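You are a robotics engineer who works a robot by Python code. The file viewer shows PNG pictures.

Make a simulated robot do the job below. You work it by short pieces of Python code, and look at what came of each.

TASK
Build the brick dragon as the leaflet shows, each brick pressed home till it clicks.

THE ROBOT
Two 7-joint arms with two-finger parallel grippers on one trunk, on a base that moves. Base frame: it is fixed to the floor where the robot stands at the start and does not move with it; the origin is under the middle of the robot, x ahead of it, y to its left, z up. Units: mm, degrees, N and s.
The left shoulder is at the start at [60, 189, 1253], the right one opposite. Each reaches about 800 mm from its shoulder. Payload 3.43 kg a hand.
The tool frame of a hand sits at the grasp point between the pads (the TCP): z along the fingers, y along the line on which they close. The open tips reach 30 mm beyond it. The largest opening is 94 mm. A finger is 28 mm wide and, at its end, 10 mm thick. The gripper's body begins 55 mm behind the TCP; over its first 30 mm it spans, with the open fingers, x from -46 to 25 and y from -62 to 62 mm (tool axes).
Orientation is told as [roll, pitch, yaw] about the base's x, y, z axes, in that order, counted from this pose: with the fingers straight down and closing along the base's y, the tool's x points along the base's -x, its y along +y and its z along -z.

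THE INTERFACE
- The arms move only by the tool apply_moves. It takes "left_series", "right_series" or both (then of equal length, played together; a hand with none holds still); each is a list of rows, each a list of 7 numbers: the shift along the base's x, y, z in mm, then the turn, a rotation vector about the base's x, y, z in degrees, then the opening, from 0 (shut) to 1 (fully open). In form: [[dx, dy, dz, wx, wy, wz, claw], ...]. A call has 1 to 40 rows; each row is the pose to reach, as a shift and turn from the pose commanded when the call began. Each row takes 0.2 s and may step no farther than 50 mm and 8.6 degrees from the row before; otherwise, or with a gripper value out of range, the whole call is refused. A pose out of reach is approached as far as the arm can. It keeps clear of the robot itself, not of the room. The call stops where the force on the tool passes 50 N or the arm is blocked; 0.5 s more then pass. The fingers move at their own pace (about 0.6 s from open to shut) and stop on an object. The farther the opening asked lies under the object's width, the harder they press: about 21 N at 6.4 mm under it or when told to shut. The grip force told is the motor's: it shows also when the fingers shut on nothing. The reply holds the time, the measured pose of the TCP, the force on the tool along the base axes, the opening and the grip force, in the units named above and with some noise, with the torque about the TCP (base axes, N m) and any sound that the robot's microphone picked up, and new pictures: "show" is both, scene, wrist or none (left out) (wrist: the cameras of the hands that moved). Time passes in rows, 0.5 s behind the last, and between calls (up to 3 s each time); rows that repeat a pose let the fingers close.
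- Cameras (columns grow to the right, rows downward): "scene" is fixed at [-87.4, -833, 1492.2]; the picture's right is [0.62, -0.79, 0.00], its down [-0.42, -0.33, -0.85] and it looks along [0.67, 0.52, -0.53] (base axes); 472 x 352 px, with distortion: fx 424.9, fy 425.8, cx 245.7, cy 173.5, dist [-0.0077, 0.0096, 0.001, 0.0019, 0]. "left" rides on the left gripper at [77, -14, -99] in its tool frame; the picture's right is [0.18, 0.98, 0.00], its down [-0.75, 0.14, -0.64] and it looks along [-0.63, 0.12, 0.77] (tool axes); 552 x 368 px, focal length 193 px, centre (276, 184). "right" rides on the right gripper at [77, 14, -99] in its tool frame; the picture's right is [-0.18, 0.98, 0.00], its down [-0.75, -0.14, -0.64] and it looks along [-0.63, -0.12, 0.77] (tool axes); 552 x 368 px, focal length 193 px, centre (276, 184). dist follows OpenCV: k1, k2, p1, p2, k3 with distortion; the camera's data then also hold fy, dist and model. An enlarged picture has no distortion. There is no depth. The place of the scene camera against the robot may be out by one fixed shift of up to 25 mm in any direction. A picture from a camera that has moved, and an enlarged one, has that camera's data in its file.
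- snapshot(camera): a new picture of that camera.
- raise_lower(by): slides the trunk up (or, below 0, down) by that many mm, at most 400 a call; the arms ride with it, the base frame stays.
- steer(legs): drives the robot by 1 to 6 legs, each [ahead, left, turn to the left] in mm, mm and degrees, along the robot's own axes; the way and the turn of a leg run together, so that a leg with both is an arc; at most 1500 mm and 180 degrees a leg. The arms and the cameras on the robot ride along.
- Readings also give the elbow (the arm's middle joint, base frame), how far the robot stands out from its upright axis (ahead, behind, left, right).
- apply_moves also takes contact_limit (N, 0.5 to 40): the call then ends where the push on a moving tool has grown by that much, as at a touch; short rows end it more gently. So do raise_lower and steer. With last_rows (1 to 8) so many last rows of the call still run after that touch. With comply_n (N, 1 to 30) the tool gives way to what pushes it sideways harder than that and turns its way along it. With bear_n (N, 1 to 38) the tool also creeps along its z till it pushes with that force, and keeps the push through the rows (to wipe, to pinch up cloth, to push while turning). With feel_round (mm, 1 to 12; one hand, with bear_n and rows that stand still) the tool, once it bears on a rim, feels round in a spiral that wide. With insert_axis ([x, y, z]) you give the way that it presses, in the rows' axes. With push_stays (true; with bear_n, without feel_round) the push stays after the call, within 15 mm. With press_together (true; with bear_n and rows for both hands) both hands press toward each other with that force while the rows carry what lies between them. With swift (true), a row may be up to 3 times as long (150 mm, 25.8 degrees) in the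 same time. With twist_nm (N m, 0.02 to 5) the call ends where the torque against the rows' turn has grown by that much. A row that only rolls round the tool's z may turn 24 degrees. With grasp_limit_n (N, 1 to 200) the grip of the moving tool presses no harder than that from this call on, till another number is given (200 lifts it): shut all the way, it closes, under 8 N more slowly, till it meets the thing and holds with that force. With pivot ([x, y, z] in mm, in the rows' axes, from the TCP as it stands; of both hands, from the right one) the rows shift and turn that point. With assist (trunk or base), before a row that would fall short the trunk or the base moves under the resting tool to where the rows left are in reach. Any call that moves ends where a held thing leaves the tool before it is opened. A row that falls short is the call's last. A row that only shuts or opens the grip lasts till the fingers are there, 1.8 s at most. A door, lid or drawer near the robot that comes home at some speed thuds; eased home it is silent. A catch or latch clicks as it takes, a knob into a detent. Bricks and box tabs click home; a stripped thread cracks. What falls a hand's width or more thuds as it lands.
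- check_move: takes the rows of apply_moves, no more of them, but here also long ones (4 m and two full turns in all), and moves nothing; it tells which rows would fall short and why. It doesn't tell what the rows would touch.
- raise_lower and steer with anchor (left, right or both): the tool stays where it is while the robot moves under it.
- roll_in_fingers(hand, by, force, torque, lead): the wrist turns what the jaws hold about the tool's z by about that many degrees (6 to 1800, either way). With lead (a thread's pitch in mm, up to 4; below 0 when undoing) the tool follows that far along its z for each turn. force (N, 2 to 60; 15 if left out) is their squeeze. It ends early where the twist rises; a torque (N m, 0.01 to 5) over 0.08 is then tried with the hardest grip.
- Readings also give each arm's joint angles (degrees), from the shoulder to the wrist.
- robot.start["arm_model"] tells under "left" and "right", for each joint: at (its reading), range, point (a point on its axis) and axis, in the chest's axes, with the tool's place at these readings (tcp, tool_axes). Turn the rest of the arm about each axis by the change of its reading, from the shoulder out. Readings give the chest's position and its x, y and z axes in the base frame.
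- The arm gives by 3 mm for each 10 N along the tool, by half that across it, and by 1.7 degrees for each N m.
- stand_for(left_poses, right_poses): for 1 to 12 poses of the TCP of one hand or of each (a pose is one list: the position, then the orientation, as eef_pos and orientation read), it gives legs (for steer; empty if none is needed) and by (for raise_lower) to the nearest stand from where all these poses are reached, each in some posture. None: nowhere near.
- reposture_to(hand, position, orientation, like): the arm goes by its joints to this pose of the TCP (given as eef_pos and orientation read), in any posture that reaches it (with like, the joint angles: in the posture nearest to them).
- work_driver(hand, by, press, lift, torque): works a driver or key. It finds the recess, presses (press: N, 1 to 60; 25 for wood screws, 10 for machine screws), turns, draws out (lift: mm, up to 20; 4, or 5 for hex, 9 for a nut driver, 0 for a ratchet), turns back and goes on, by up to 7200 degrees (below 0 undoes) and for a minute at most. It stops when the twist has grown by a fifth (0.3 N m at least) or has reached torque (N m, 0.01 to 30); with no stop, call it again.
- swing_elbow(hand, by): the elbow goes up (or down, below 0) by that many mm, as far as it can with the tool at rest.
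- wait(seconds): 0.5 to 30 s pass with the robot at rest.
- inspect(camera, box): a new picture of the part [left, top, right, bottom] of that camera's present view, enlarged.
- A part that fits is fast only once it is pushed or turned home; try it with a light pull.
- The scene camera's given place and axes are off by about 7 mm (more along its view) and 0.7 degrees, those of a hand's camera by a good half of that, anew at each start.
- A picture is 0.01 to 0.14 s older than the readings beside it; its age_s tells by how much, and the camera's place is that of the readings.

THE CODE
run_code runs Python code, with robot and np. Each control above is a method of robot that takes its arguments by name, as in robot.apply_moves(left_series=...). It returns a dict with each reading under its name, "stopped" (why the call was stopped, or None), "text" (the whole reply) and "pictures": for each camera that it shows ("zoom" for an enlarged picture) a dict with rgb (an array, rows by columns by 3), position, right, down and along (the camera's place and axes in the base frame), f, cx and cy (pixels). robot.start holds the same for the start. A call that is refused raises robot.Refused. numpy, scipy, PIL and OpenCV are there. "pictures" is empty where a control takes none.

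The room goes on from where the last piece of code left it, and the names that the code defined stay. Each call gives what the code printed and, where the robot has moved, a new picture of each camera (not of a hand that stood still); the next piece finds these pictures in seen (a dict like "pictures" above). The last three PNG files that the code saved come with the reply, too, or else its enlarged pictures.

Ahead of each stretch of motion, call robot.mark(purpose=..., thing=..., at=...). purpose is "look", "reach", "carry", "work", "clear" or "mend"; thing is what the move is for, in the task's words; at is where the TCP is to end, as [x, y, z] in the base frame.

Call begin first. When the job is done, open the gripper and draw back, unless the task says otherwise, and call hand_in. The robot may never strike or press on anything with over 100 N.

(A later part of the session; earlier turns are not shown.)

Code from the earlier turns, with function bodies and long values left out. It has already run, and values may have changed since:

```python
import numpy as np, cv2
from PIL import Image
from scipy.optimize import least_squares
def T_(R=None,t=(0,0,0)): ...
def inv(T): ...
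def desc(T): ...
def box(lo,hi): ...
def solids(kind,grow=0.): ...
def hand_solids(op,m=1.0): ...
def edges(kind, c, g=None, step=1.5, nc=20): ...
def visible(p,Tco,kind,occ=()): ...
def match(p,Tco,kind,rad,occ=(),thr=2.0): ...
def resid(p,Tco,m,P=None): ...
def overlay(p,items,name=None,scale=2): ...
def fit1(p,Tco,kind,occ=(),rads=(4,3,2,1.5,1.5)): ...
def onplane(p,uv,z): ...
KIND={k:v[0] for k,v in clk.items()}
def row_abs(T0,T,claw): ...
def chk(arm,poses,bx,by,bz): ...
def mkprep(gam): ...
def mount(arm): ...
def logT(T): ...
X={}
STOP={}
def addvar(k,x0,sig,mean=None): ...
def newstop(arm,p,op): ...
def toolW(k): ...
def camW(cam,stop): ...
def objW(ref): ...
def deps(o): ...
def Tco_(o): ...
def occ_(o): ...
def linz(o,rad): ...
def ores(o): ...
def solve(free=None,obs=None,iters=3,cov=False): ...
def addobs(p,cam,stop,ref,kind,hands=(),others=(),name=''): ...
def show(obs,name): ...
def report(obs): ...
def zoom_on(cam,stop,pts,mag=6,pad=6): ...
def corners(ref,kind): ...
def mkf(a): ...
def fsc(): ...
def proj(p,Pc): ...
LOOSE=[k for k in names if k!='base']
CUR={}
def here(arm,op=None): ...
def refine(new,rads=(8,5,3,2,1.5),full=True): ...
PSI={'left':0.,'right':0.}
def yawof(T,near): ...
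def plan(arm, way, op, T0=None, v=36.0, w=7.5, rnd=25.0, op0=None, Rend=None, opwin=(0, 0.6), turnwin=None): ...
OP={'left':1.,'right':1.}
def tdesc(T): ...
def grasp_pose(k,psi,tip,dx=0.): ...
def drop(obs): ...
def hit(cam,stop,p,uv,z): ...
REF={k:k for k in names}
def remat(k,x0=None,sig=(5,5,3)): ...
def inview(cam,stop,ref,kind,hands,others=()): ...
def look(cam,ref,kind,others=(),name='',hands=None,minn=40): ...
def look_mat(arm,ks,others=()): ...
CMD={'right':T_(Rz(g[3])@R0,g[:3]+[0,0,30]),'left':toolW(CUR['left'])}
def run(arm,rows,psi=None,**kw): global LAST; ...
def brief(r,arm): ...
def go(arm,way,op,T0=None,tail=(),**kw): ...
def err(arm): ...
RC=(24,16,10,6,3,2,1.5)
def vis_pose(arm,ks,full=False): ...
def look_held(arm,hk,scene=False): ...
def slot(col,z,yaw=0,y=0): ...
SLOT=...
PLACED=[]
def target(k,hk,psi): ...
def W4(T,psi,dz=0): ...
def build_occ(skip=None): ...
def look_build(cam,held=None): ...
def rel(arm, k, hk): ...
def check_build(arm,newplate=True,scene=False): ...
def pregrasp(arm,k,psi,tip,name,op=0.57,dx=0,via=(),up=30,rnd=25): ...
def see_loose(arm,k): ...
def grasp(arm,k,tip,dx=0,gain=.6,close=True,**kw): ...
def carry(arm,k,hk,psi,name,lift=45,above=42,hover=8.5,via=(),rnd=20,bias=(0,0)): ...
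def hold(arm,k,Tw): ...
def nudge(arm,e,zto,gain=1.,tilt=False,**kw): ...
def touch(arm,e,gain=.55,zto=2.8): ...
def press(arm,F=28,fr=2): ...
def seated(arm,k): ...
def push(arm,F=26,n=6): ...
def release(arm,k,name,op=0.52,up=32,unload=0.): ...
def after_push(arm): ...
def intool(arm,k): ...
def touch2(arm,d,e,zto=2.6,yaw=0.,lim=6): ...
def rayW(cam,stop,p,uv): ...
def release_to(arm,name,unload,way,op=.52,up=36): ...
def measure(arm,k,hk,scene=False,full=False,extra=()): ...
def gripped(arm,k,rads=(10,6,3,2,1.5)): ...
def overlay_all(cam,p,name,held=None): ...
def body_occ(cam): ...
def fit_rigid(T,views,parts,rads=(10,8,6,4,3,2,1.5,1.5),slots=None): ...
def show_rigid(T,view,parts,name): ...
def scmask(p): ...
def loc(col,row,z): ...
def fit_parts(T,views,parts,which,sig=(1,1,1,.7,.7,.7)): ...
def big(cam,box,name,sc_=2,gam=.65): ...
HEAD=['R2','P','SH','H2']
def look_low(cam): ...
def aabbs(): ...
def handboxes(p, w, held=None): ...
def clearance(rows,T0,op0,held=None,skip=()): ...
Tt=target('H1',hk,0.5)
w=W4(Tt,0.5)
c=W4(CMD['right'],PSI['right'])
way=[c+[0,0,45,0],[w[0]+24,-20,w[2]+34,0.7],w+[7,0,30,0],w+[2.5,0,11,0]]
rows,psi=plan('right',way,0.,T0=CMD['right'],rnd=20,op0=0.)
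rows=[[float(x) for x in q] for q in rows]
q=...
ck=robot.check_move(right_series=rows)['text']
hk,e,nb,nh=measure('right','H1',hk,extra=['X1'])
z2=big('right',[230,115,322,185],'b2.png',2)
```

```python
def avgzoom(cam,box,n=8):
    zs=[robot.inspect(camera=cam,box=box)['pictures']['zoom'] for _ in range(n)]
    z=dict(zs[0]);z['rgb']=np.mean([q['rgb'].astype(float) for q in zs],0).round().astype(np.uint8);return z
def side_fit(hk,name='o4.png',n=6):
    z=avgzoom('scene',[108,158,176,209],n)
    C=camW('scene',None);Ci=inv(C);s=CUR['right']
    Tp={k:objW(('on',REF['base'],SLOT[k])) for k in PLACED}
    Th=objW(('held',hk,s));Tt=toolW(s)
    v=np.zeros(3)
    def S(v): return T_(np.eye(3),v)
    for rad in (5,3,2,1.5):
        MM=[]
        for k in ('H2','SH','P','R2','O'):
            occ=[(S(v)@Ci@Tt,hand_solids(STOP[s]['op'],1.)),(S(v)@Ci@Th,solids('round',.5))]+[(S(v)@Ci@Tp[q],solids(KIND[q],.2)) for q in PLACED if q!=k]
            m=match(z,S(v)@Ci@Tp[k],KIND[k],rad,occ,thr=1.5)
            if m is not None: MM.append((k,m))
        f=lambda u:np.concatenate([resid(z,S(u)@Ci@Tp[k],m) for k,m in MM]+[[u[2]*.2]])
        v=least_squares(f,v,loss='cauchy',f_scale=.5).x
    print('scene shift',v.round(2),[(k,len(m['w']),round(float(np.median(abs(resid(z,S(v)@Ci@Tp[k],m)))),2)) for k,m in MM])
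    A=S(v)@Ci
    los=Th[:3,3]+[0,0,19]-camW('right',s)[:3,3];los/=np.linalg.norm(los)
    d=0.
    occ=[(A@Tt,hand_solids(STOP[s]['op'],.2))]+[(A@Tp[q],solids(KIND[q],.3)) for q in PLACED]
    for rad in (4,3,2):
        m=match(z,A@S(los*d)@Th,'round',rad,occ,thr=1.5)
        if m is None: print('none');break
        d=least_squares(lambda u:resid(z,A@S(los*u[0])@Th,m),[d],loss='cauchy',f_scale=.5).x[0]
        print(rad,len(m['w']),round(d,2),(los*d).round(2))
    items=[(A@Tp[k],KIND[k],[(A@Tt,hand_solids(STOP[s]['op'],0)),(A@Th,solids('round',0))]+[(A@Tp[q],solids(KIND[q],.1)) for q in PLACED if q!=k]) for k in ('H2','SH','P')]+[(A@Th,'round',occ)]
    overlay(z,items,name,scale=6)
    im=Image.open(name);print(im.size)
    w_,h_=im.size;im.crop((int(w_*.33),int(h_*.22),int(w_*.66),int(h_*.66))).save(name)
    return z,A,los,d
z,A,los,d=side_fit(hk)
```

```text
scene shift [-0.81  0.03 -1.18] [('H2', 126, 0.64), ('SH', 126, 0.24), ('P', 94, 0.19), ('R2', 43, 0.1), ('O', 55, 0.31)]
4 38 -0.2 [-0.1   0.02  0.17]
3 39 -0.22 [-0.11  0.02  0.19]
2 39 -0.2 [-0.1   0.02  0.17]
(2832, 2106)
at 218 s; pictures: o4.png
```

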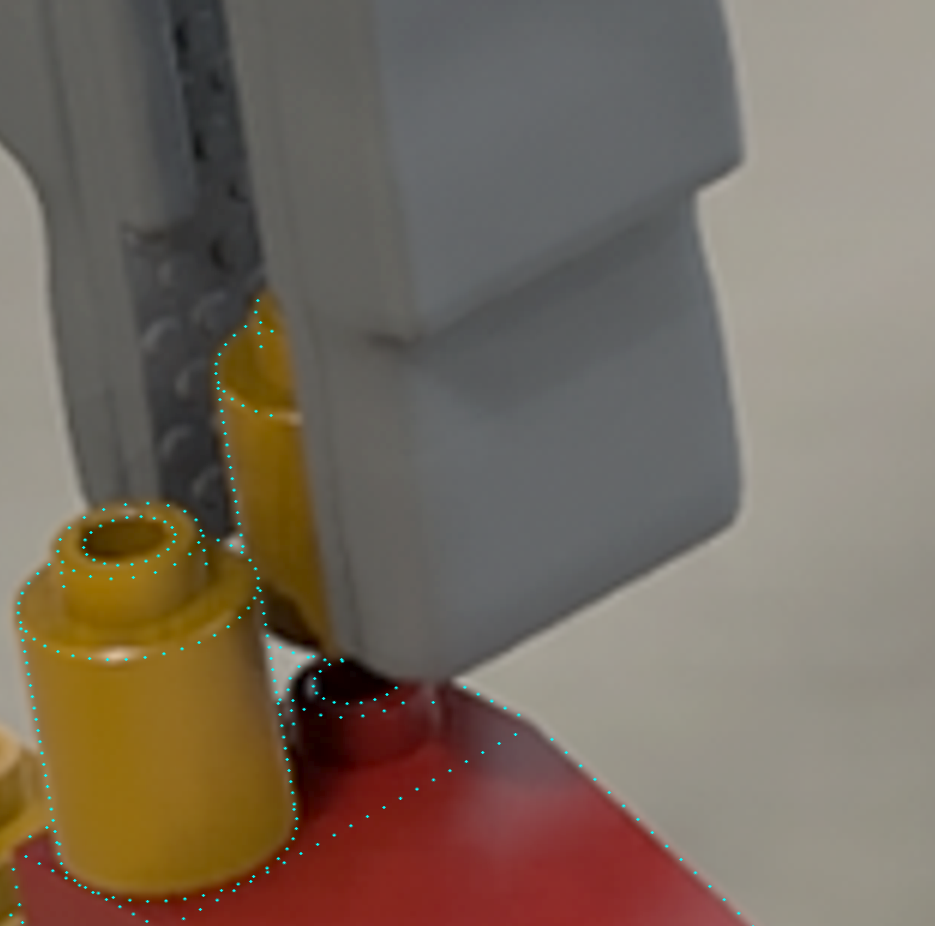

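```python
r=run('right',[[-1.7,-0.6,-1.6,0,0,0,0.],[-2.3,-0.8,-3.0,0,0,0,0.]],contact_limit=5)
hk,e,nb,nh=measure('right','H1',hk,extra=['X1'])
z,A,los,d=side_fit(hk)
z2=big('right',[230,110,322,180],'b2.png',2)
```

```text
t 218.4 stopped None pos [505.3, 29.5, 875.6] [-0.1, 0.3, 0.6] F [-1.0, 0.3, 0.1] M [0.03, 0.02, 0.0] open 15.1 grip 21.1
   >> stops so far: 1, the hardest at 55 N
right st100 base n 544 med 0.09 chi 2.1
right st100 onR4 n 52 med 0.47 chi 4.6
right st100 onA n 258 med 0.43 chi 6.4
right st100 onSA n 177 med 0.41 chi 5.7
right st100 onSB n 222 med 0.38 chi 8.2
right st100 onP n 132 med 0.42 chi 4.8
right st100 onSH n 81 med 0.61 chi 4.7
right st100 onH2 n 98 med 0.66 chi 6.1
right st100 X1 n 252 med 0.37 chi 4.8
right st100 hH1_228 n 55 med 0.28 chi 1.3
tool [506.92  27.91 876.81   0.04   0.08   0.5 ] err [-0.38  0.91 -1.01  0.04  0.08  0.  ] slip [-0.03 -0.02  0.02 -0.05  0.   -0.  ] plate [493.74  51.55 -89.58]
brick minus seat [0.14 0.21 5.03 0.13 0.11 0.  ]
scene shift [-0.86  0.01 -0.98] [('H2', 134, 0.61), ('SH', 119, 0.28), ('P', 103, 0.16), ('R2', 26, 0.09), ('O', 65, 0.28)]
4 27 0.01 [ 0.01 -0.   -0.01]
3 27 0.02 [ 0.01 -0.   -0.01]
2 25 0.02 [ 0.01 -0.   -0.02]
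(2832, 2106)
at 218 s; pictures: scene, right, o2.png, o4.png, b2.png
```

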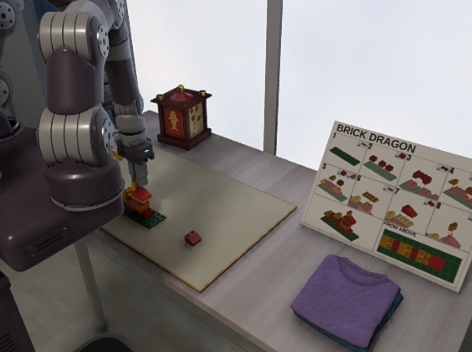

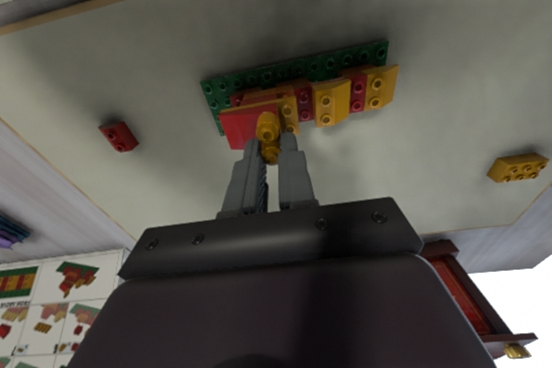

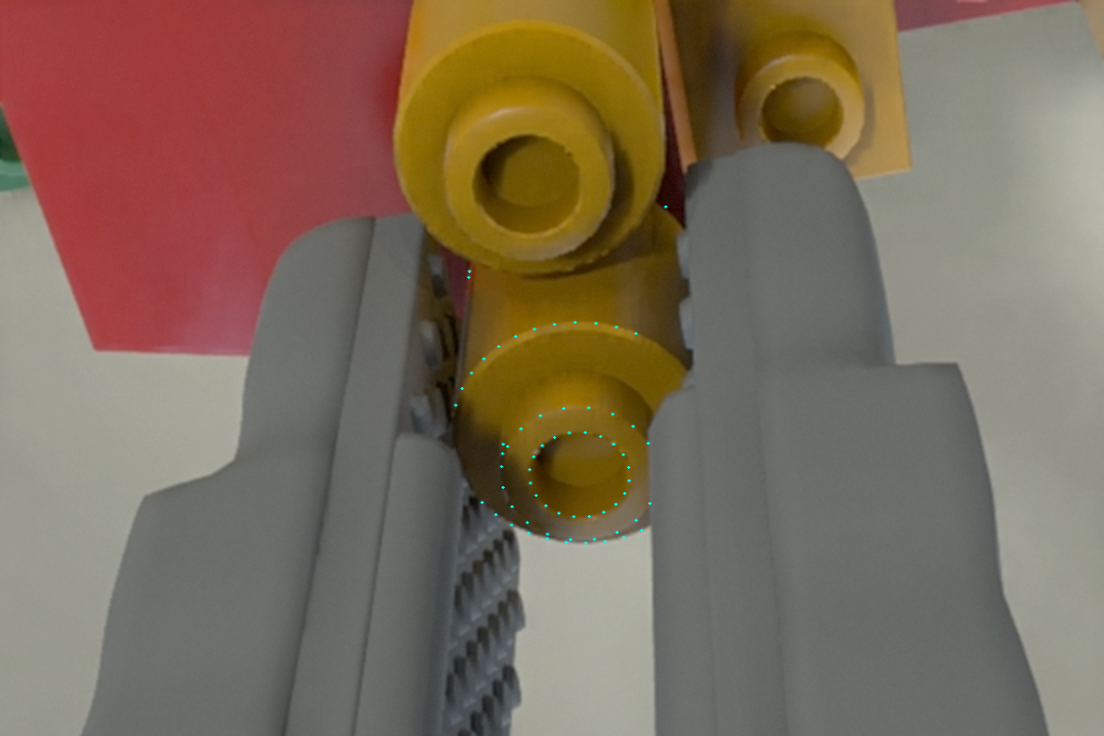

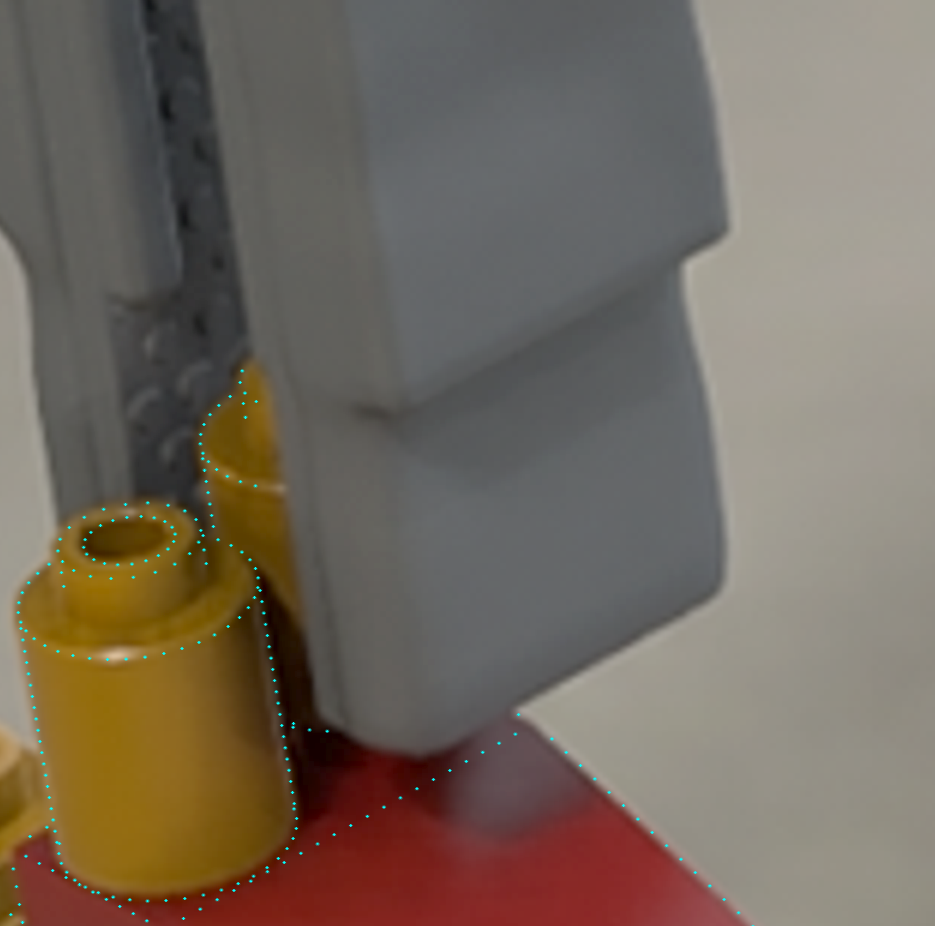

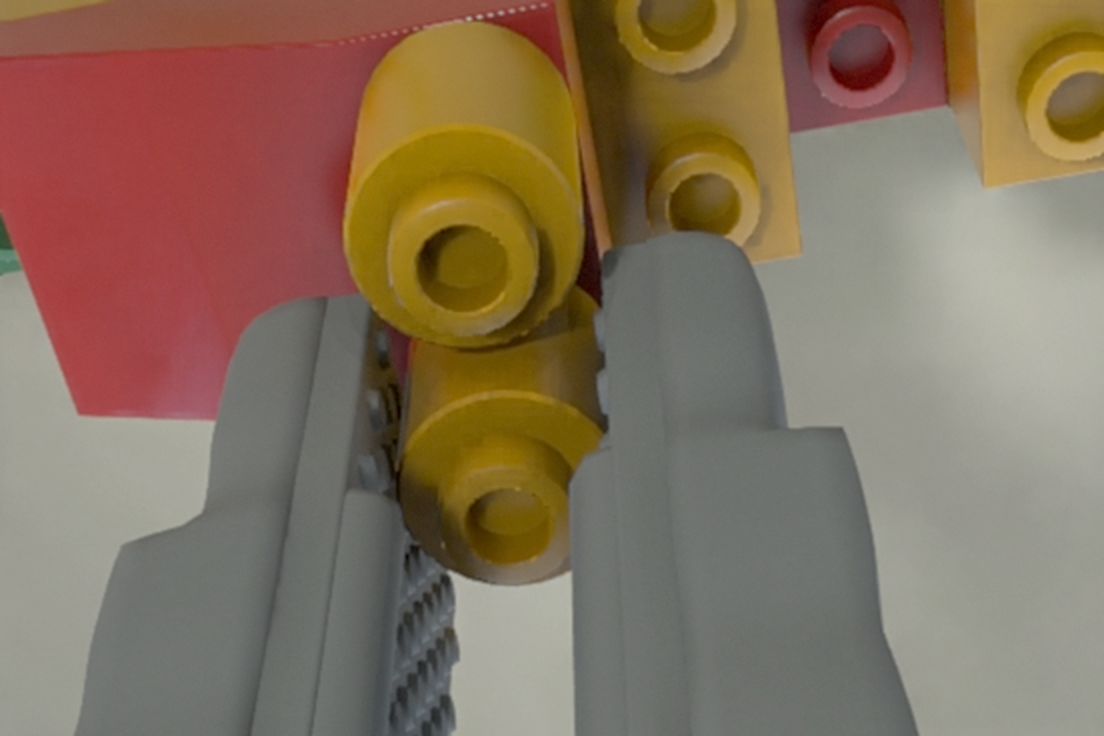

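```python
r=run('right',[[0,0,-1.8,0,0,0,0.],[0,0,-3.6,0,0,0,0.]],contact_limit=6)
hk,e,nb,nh=measure('right','H1',hk,extra=['X1'])
z,A,los,d=side_fit(hk)
```

```text
t 219.1 stopped None pos [506.3, 28.1, 874.7] [0.0, 0.3, 0.6] F [1.0, 1.7, 2.1] M [-0.01, -0.02, -0.02] open 15.1 grip 20.6
   >> stops so far: 1, the hardest at 55 N
right st101 base n 724 med 0.12 chi 4.6
right st101 onA n 258 med 0.39 chi 5.2
right st101 onSA n 177 med 0.34 chi 4.3
right st101 onSB n 220 med 0.36 chi 7.1
right st101 onP n 125 med 0.57 chi 6.1
right st101 onSH n 73 med 0.74 chi 6.1
right st101 onH2 n 98 med 0.73 chi 8.4
right st101 X1 n 252 med 0.37 chi 4.9
right st101 hH1_230 n 53 med 0.21 chi 0.8
tool [506.62  27.56 874.67   0.09  -0.04   0.5 ] err [-0.67  0.57  0.45  0.09 -0.04 -0.  ] slip [-0.01  0.02  0.02 -0.01 -0.    0.  ] plate [493.74  51.55 -89.58]
brick minus seat [-0.09 -0.08  2.9   0.17 -0.   -0.  ]
scene shift [-0.54 -0.06 -0.83] [('H2', 132, 0.64), ('SH', 105, 0.28), ('P', 104, 0.17), ('R2', 29, 0.13), ('O', 66, 0.17)]
4 24 0.09 [ 0.05 -0.01 -0.08]
3 25 0.09 [ 0.05 -0.01 -0.08]
2 24 0.09 [ 0.05 -0.01 -0.08]
(2832, 2106)
at 219 s; pictures: scene, o1.png, o2.png, o4.png
```

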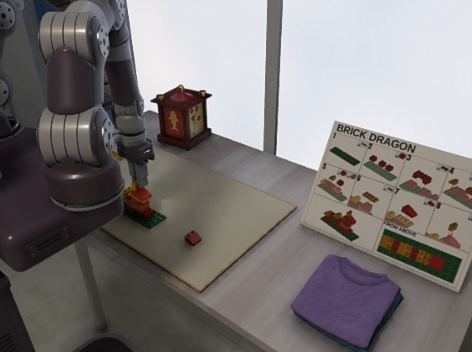

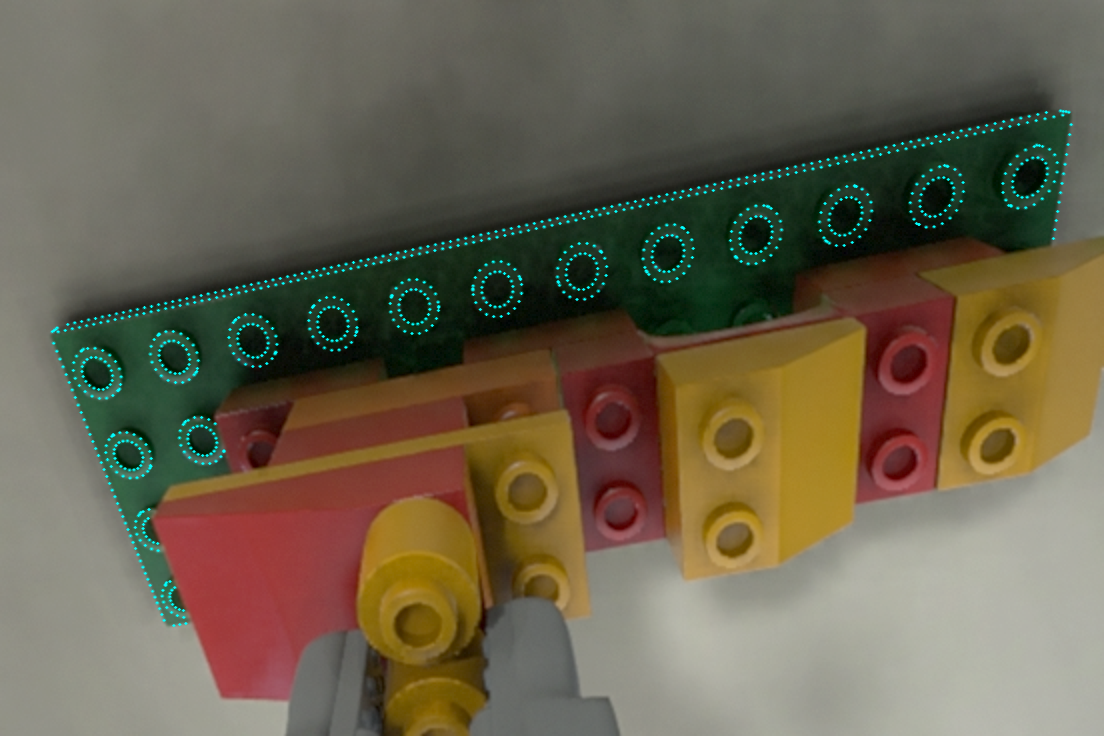

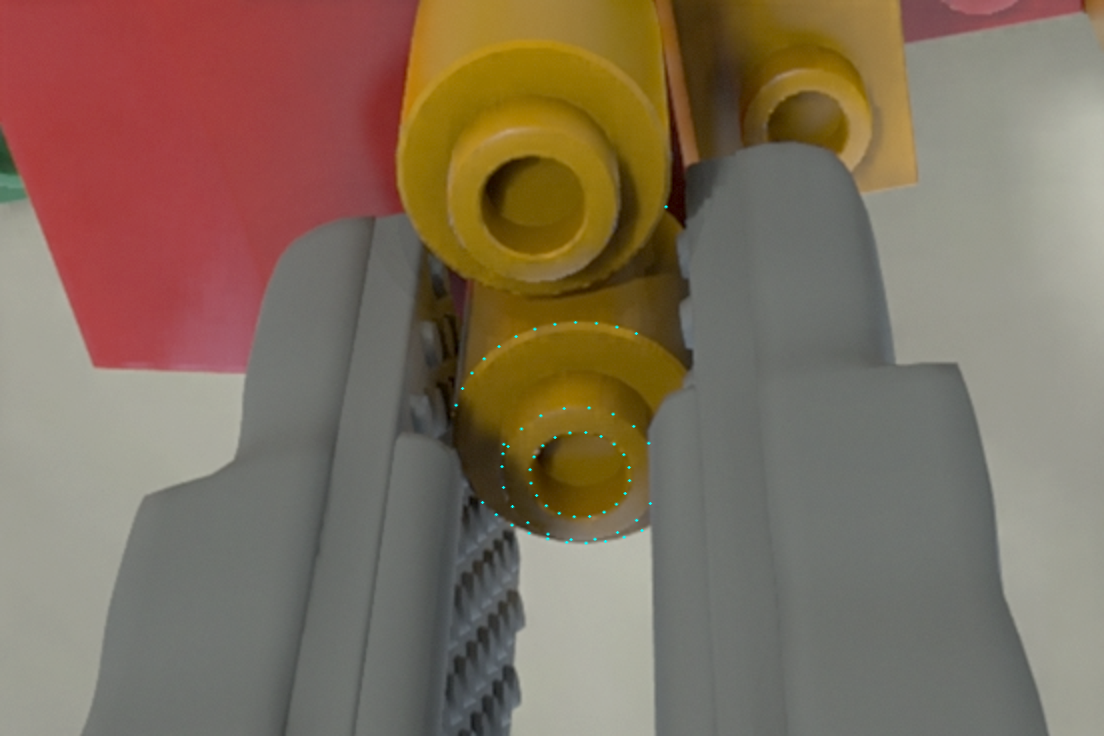

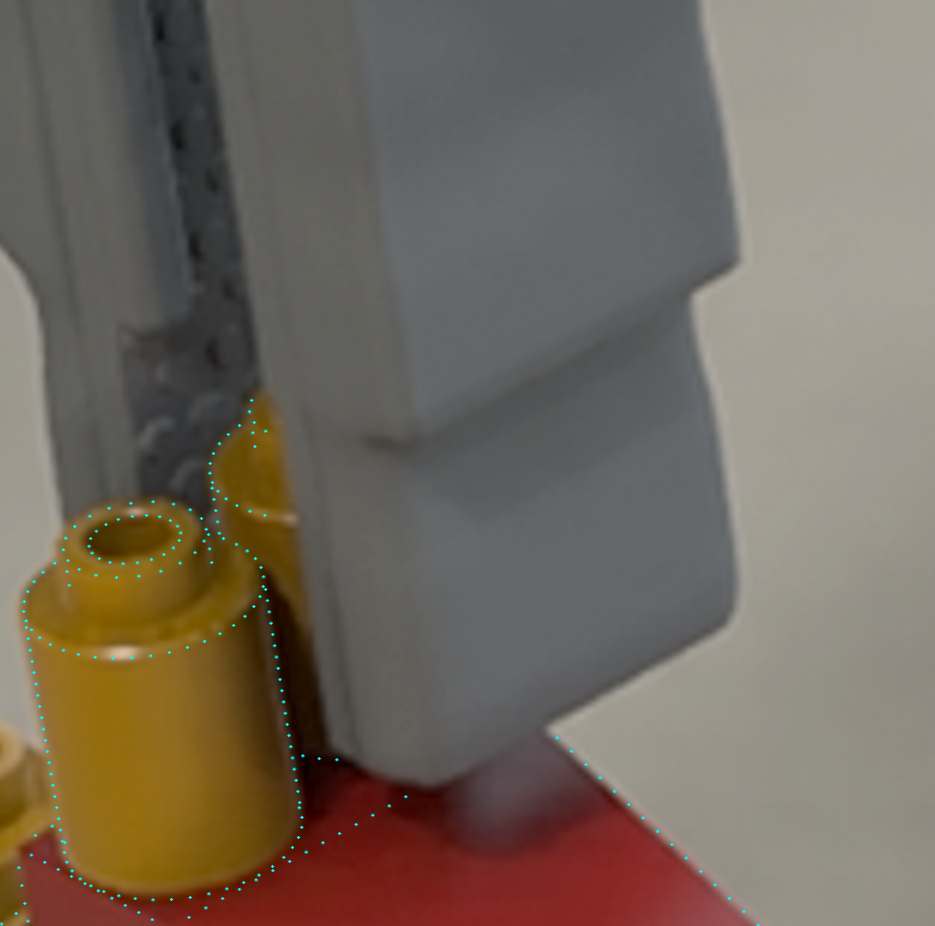

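```python
robot.mark(purpose='work',thing='second yellow horn: press home till it clicks',at=[506.7,27.7,871.8])
r=push('right',24,6)
hk,e,nb,nh=measure('right','H1',hk,extra=['X1'])
z,A,los,d=side_fit(hk)
z2=big('right',[210,75,322,180],'b2.png',2)
```

```text
t 220.4 stopped None pos [505.9, 28.1, 871.3] [0.0, 0.3, 0.6] F [0.1, -1.0, 24.1] M [-0.09, 0.16, 0.0] open 15.1 grip 21.3
   >> left_mean force: [0.25, 0.05, -0.01]
   >> right_mean force: [-0.43, -1.55, 18.19]
   >> heard: click
   >> stops so far: 1, the hardest at 55 N
right st102 base n 731 med 0.12 chi 4.2
right st102 onR4 n 49 med 0.52 chi 5.3
right st102 onA n 259 med 0.46 chi 7.0
right st102 onSA n 177 med 0.39 chi 4.6
right st102 onSB n 222 med 0.37 chi 8.2
right st102 onP n 119 med 0.45 chi 4.3
right st102 onSH n 78 med 0.65 chi 5.4
right st102 onH2 n 92 med 0.46 chi 4.7
right st102 X1 n 254 med 0.41 chi 5.3
right st102 hH1_232 n 55 med 0.20 chi 1.0
tool [506.58  27.82 871.57   0.06  -0.11   0.48] err [-0.71  0.82 -2.66  0.07 -0.11 -0.02] slip [ 0.12 -0.01  0.05 -0.01 -0.   -0.  ] plate [493.74  51.54 -89.58]
brick minus seat [ 0.02  0.15 -0.16  0.14 -0.08 -0.02]
scene shift [-0.48  0.02 -0.79] [('H2', 112, 0.58), ('SH', 107, 0.25), ('P', 103, 0.22), ('R2', 34, 0.11), ('O', 64, 0.26)]
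4 17 0.08 [ 0.04 -0.01 -0.07]
3 17 0.08 [ 0.04 -0.01 -0.07]
2 17 0.08 [ 0.04 -0.01 -0.07]
(2832, 2106)
at 220 s; pictures: scene, right, o2.png, o4.png, b2.png
```

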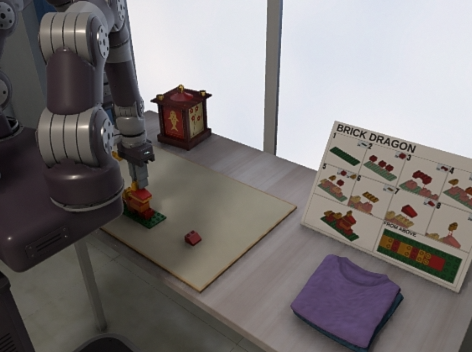

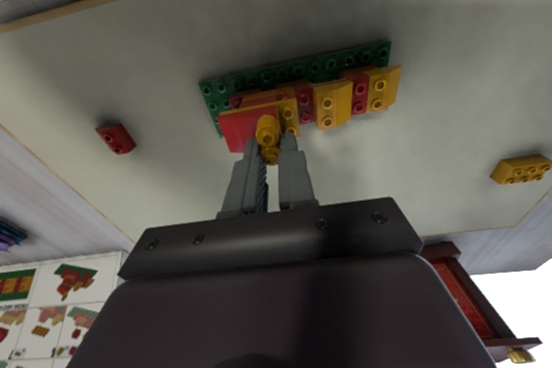

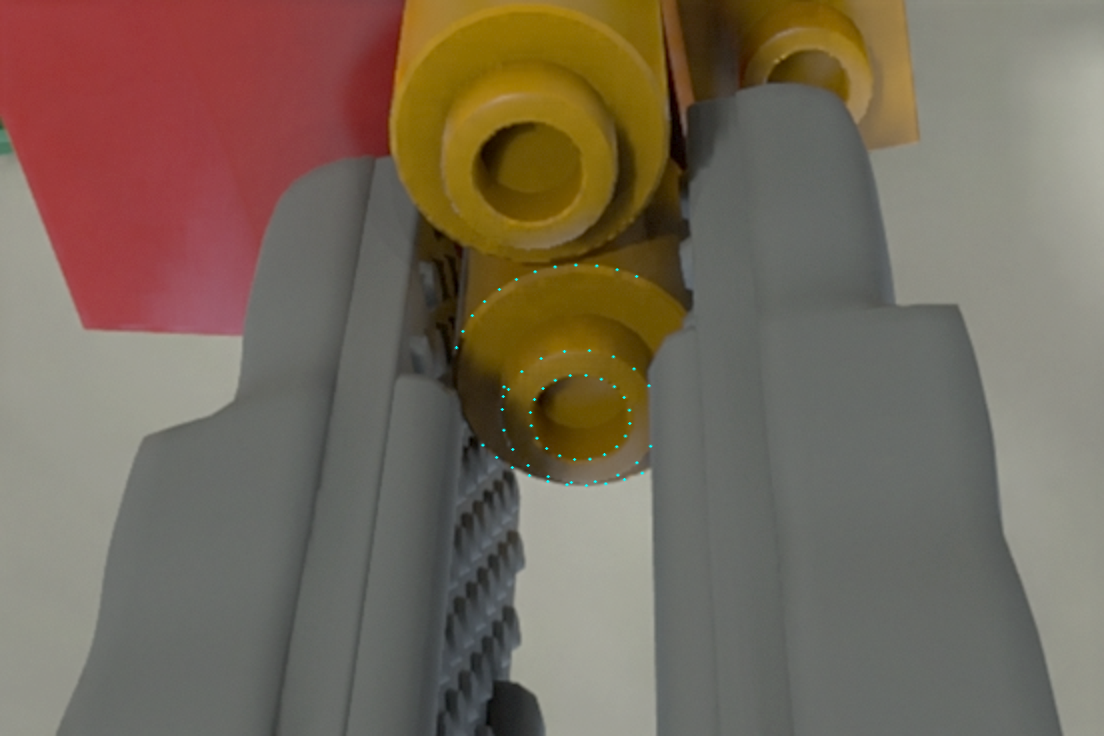

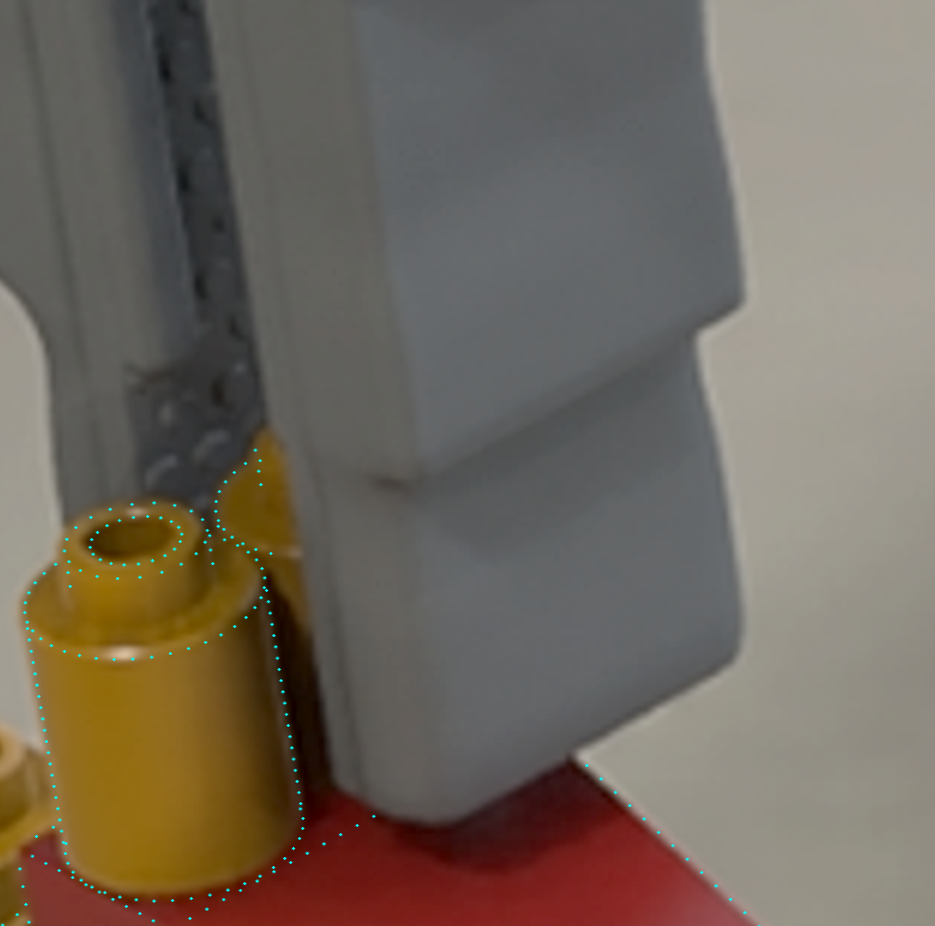

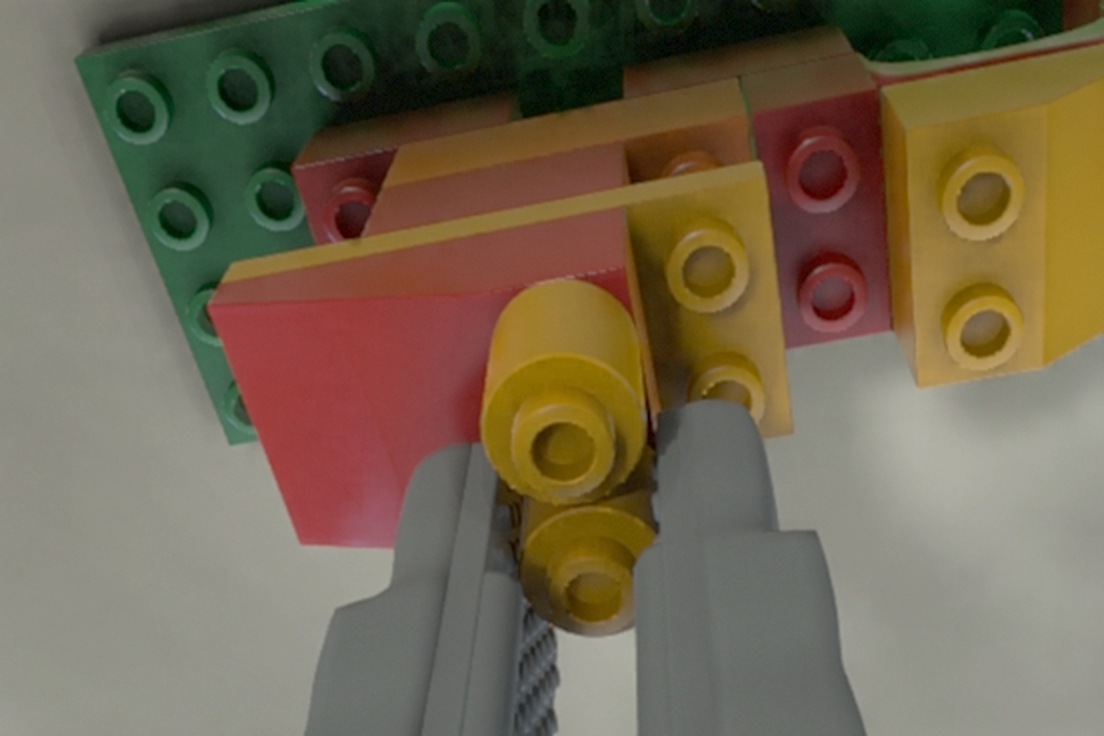

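```python
u=after_push('right');print(u)
r=release('right','H1','second yellow horn',op=0.45,up=42,unload=u)
PLACED.append('H1');LOOSE.remove('H1');HEAD.append('H1')
nb=check_build('right')
z1=big('scene',[122,172,162,212],'b1.png',2)
z2=big('right',[215,75,325,155],'b2.png',2)
ob=overlay_all('right',z2,'o3.png')
```

```text
7.573500000000001
t 222.3 stopped None pos [506.0, 27.9, 912.6] [-0.1, 0.3, 0.6] F [0.5, 0.8, -0.5] M [0.0, -0.02, -0.02] open 42.0 grip 0.0
   >> stops so far: 1, the hardest at 55 N
right st103 X1 n 257 med 0.37 chi 4.3
right st103 base n 743 med 0.10 chi 3.7
right st103 onA n 261 med 0.33 chi 4.8
right st103 onSA n 184 med 0.29 chi 4.6
right st103 onSB n 224 med 0.32 chi 6.2
right st103 onP n 158 med 0.35 chi 4.0
right st103 onSH n 109 med 0.41 chi 5.3
right st103 onH2 n 101 med 0.79 chi 9.4
right st103 onH1 n 123 med 0.32 chi 3.3
plate [493.12  51.2  -89.38] err [-0.96 -0.26 -0.02  0.07  0.05  0.17]
at 222 s; pictures: scene, right, b1.png, b2.png, o3.png
```

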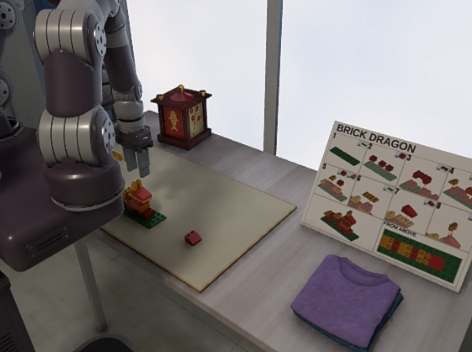

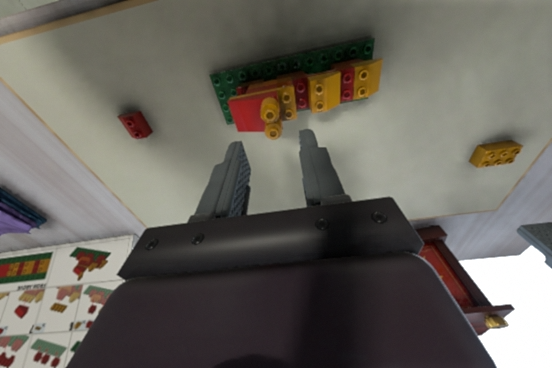

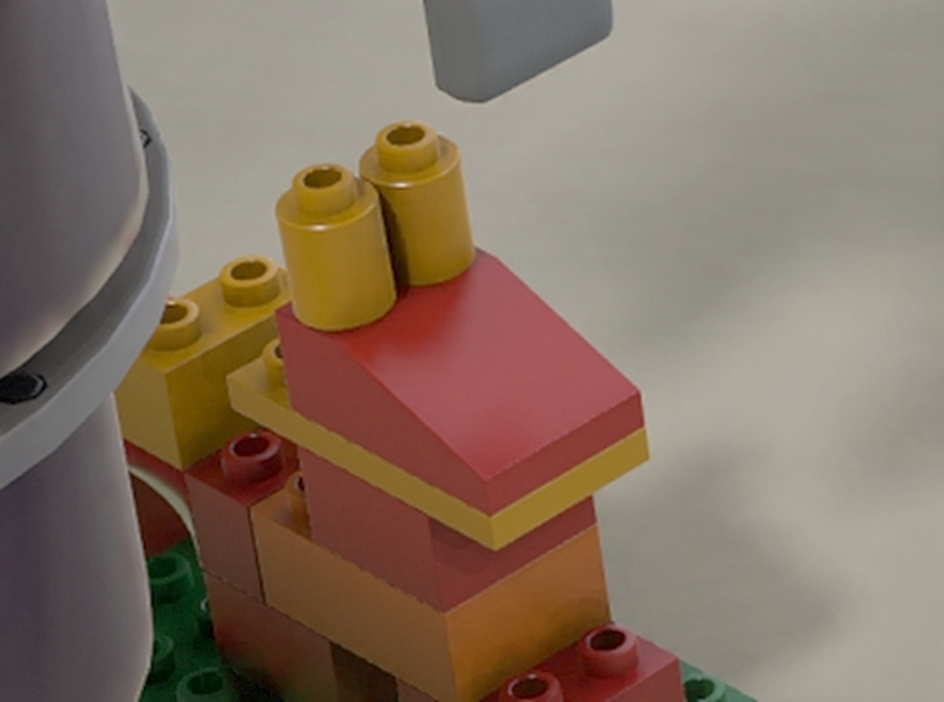

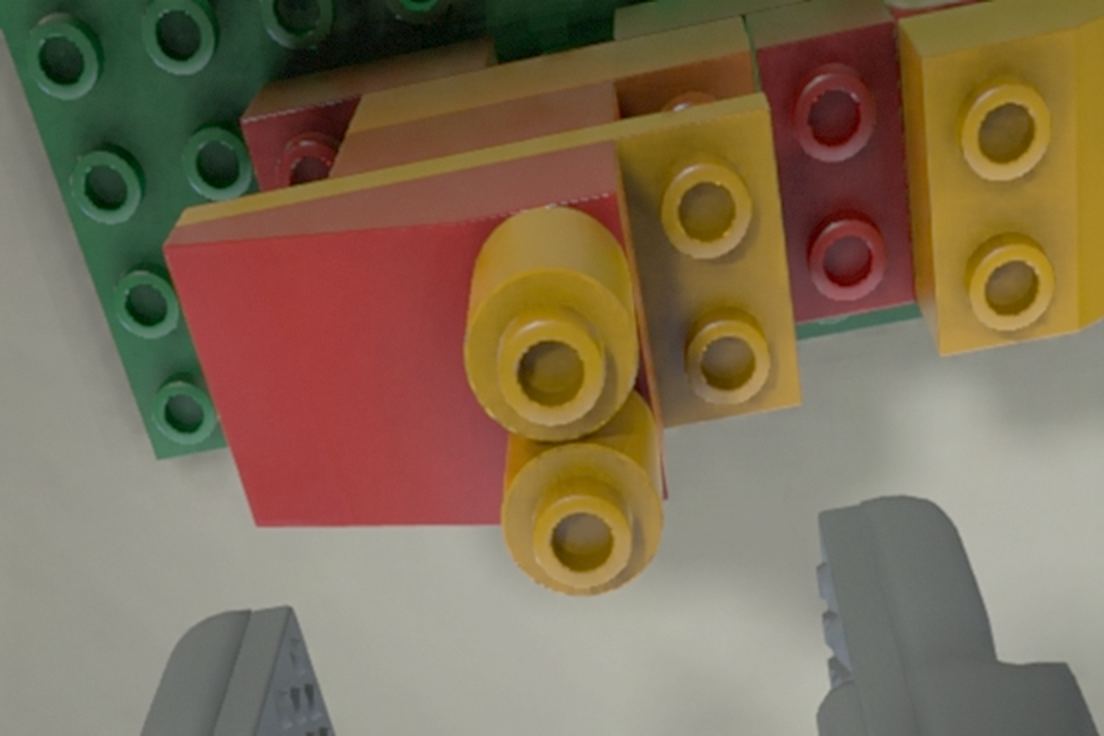

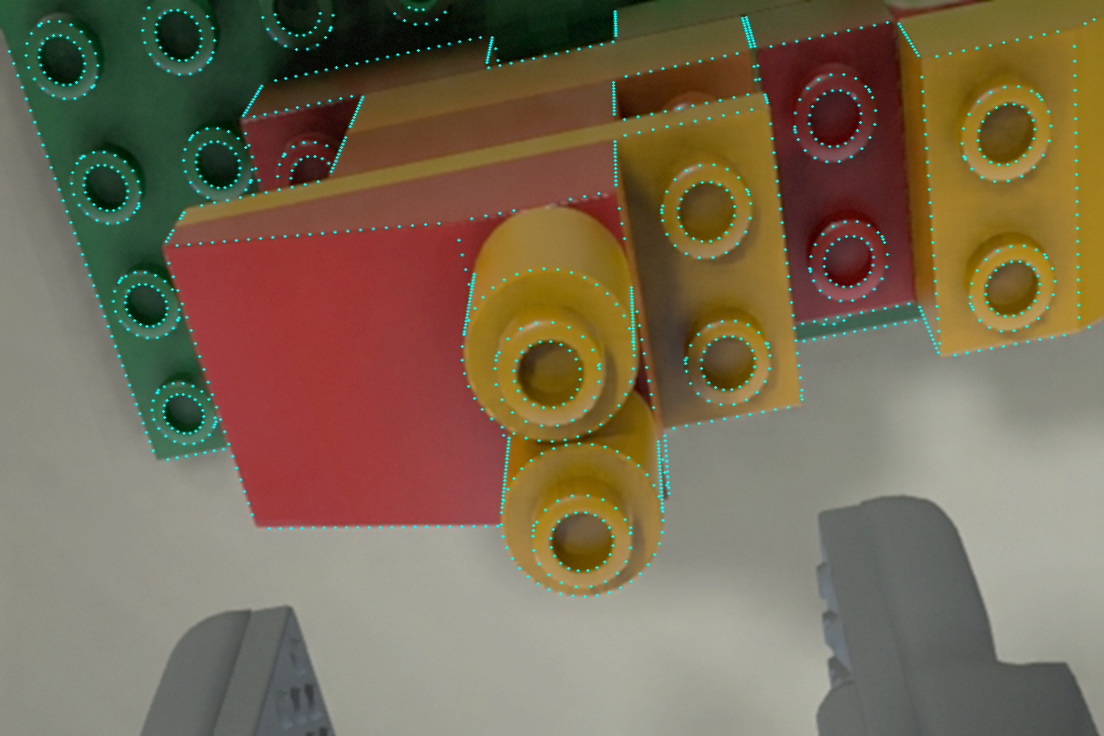

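```python
s=CUR['right']
zs=avgzoom('scene',[108,165,176,216],8)
zr=avgzoom('right',[218,85,310,146],6)
zr2=avgzoom('right',[296,45,388,106],6)
zr2b=avgzoom('right',[298,56,390,117],6)
Tb=objW(('mat',REF['base']))
parts=PLACED+['base']
Cs=camW('scene',None);Cr=camW('right',s)
def msk(q):
    q=np.asarray(q);return q[:,0]>(130-108)*6.94
vs=(zs,Cs,[s],msk);vr=(zr,Cr,[s],None);vr2=(zr2b,Cr,[s],None)
Ts=fit_rigid(Tb,[vs],parts,rads=(5,3,2,1.5));print(desc(inv(Tb)@Ts))
T={id(zs):Ts,id(zr):Tb,id(zr2b):Tb}
out=fit_parts(T,[vs,vr,vr2],parts,['H2','H1','SH','P','R2','O','SB','SA','A','R4'])
show_rigid(Ts,vs,parts,'o1.png')
Image.fromarray((255*(zs['rgb']/255.)**.65).astype(np.uint8)).crop((130,60,330,230)).resize((1000,850),Image.LANCZOS).save('o2.png')
Image.fromarray((255*(zr['rgb']/255.)**.65).astype(np.uint8)).resize((1104,736),Image.LANCZOS).save('o3.png')
```

```text
R3 5 0.04 | R4 138 0.23 | A 23 0.39 | O 67 0.32 | SB 15 0.49 | R2 27 0.14 | P 65 0.40 | SH 116 0.31 | H2 114 0.34 | H1 93 0.31 | base 130 0.22 | 
[ 2.02 -1.67  1.76 -0.02 -0.33 -0.14]
H2 [ 0.05  0.11  0.01  0.43 -1.    0.  ] 265
H1 [ 0.   -0.17 -0.08 -0.56  0.03  0.  ] 233
SH [ 0.08 -0.01 -0.02 -0.79 -0.08 -0.14] 338
P [ 0.08  0.01  0.23  0.   -0.22 -0.03] 350
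R2 [-0.03 -0.11  0.36 -0.31  0.24  0.04] 144
O [ 0.05  0.06  0.41  0.39 -0.05  0.03] 170
SB [ 0.09 -0.1  -0.28 -0.07 -0.13 -0.31] 246
SA [ 0.27 -0.11 -0.41  0.21 -0.01 -0.06] 219
A [ 0.11  0.03  0.16  0.3  -0.04 -0.01] 369
R4 [-0.25 -0.04  0.19 -0.01  1.1   0.4 ] 196
at 222 s; pictures: o1.png, o2.png, o3.png
```

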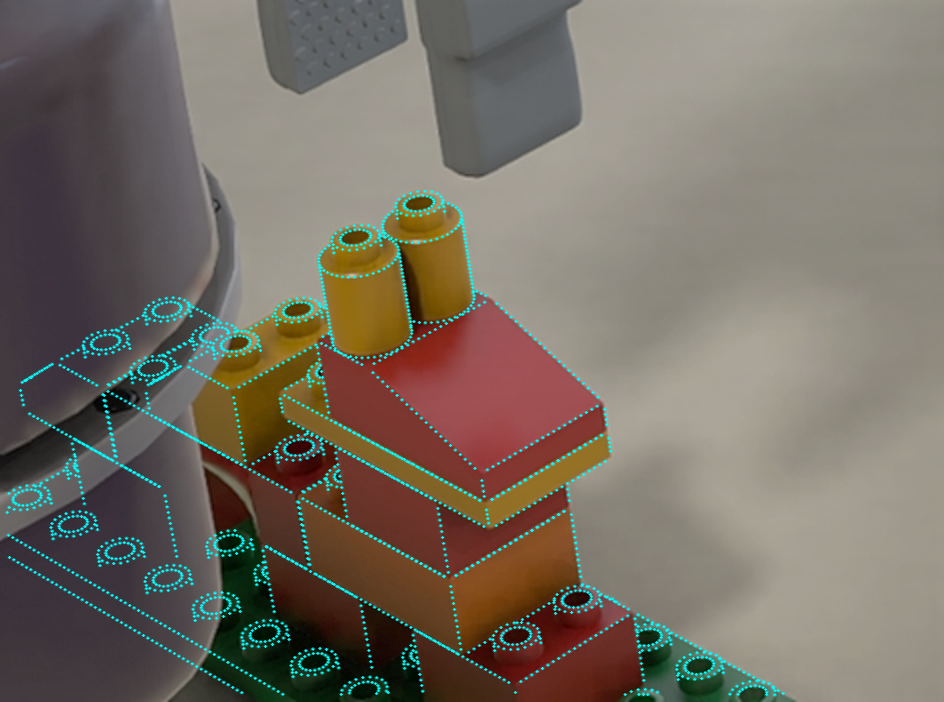

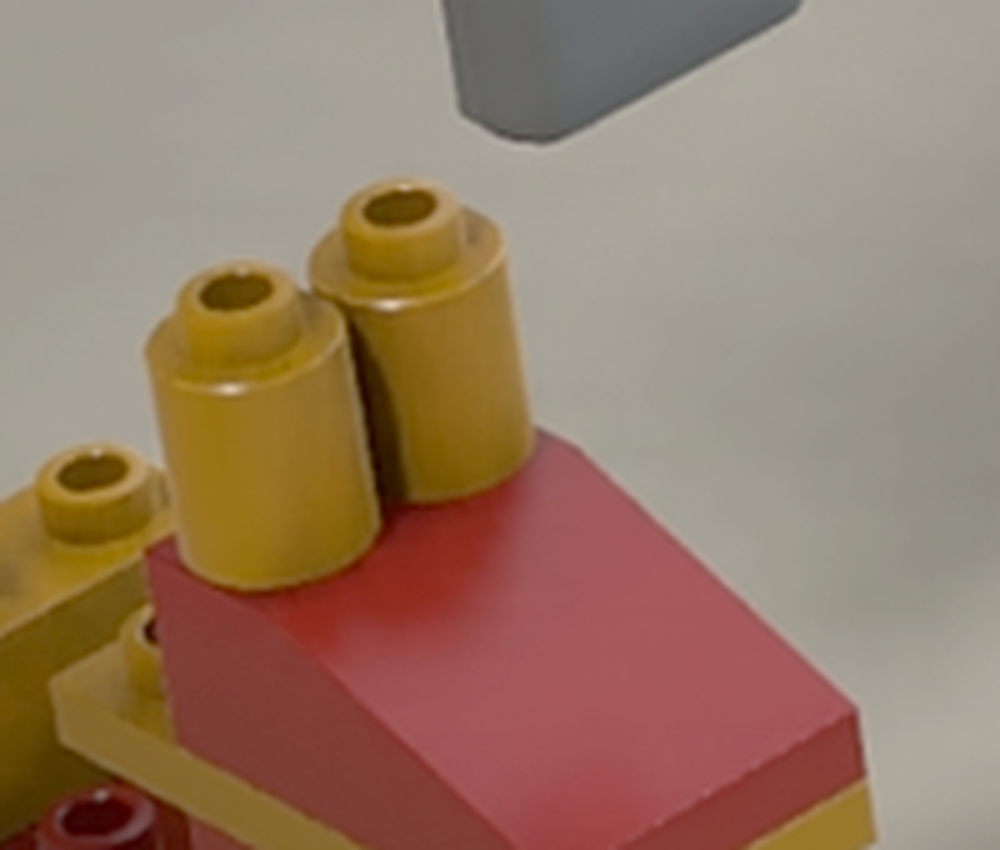

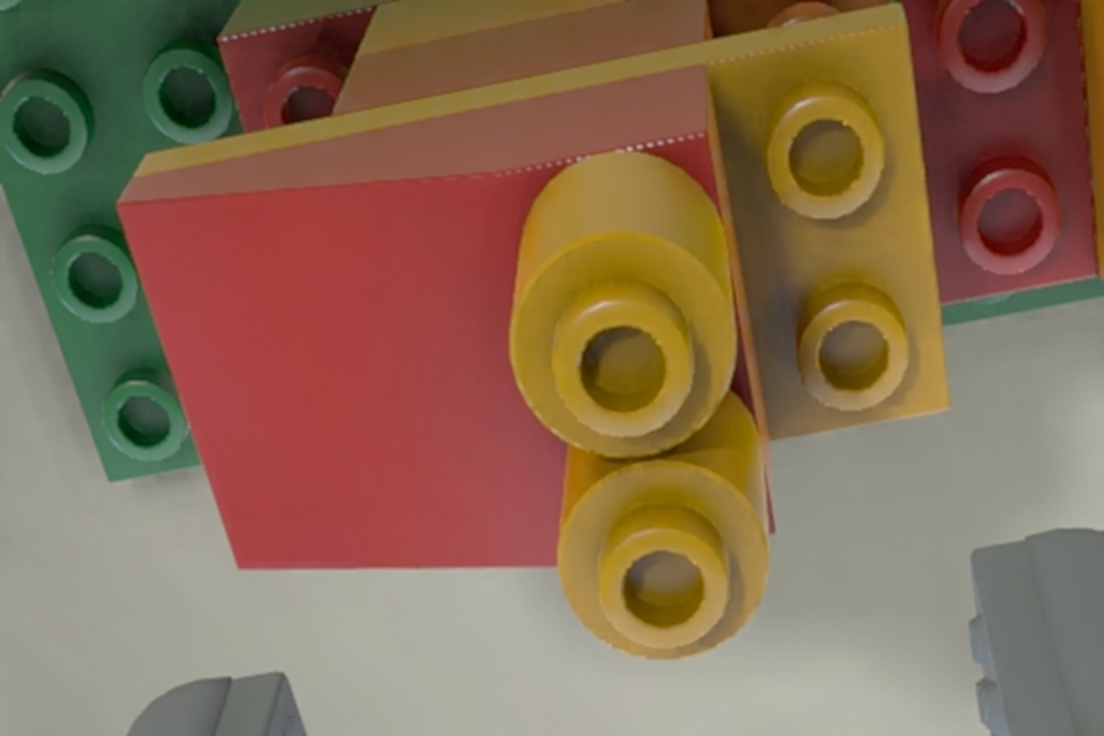

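```python
Th2=objW(('on',REF['base'],SLOT['H2']));c=W4(CMD['right'],PSI['right']);er=err('right')
tg=np.array([Th2[0,3]-5.0,Th2[1,3],Th2[2,3]+23.6+30]);print(tg,c,er)
robot.mark(purpose='mend',thing='first yellow horn: press it home again',at=[float(x) for x in tg])
dx,dy,dz=tg-c[:3]
rows=[[float(dx*a),float(dy*a),float(z),0,0,0,0.] for a,z in ((.3,-1.5),(.7,-4),(1,-9),(1,dz+7),(1,dz+3),(1,dz+.8),(1,dz-1.2))]
print(np.round(rows,1))
r=run('right',rows,contact_limit=4)
here('right');nb=look_low('right')+look_mat('right',['X1']);refine(nb,rads=RC,full=False)
print(tdesc(toolW(CUR['right'])),err('right'),X[REF['base']].round(2))
z1=big('scene',[122,168,162,208],'b1.png',2)
z2=big('right',[225,100,325,180],'b2.png',2)
```

```text
[480.37599574  27.11930111 891.35350624] [507.29420889  26.99685386 913.06535494   0.5       ] [-0.96 -0.26 -0.02  0.07  0.05  0.17]
[[ -8.1   0.   -1.5   0.    0.    0.    0. ]
 [-18.8   0.1  -4.    0.    0.    0.    0. ]
 [-26.9   0.1  -9.    0.    0.    0.    0. ]
 [-26.9   0.1 -14.7   0.    0.    0.    0. ]
 [-26.9   0.1 -18.7   0.    0.    0.    0. ]
 [-26.9   0.1 -20.9   0.    0.    0.    0. ]
 [-26.9   0.1 -22.9   0.    0.    0.    0. ]]
t 224.9 stopped stopped in row 7 (right hand): the force on the tool changed by as much as was asked; the commanded pose now lies on the row's line, as far along as the tool got pos [479.7, 27.8, 892.7] [-0.2, 0.4, 0.6] F [0.3, 0.1, -0.6] M [0.02, 0.02, 0.01] open 0.0 grip 16.4
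   >> stops so far: 1, the hardest at 55 N
   >> stopped in row 7 (right hand): the force on the tool changed by as much as was asked; the commanded pose now lies on the row's line, as far along as the tool got
right st104 base n 588 med 0.16 chi 2.9
right st104 onR4 n 78 med 0.26 chi 2.8
right st104 onA n 260 med 0.45 chi 5.8
right st104 onSA n 180 med 0.34 chi 6.3
right st104 onO n 62 med 0.42 chi 4.3
right st104 onSB n 224 med 0.41 chi 6.9
right st104 X1 n 242 med 0.44 chi 6.2
[480.34  26.72 891.94  -0.02   0.29   0.66] [-0.03 -0.4   1.79 -0.02  0.29  0.16] [493.11  51.21 -89.41]
at 225 s; pictures: scene, right, b1.png, b2.png
```

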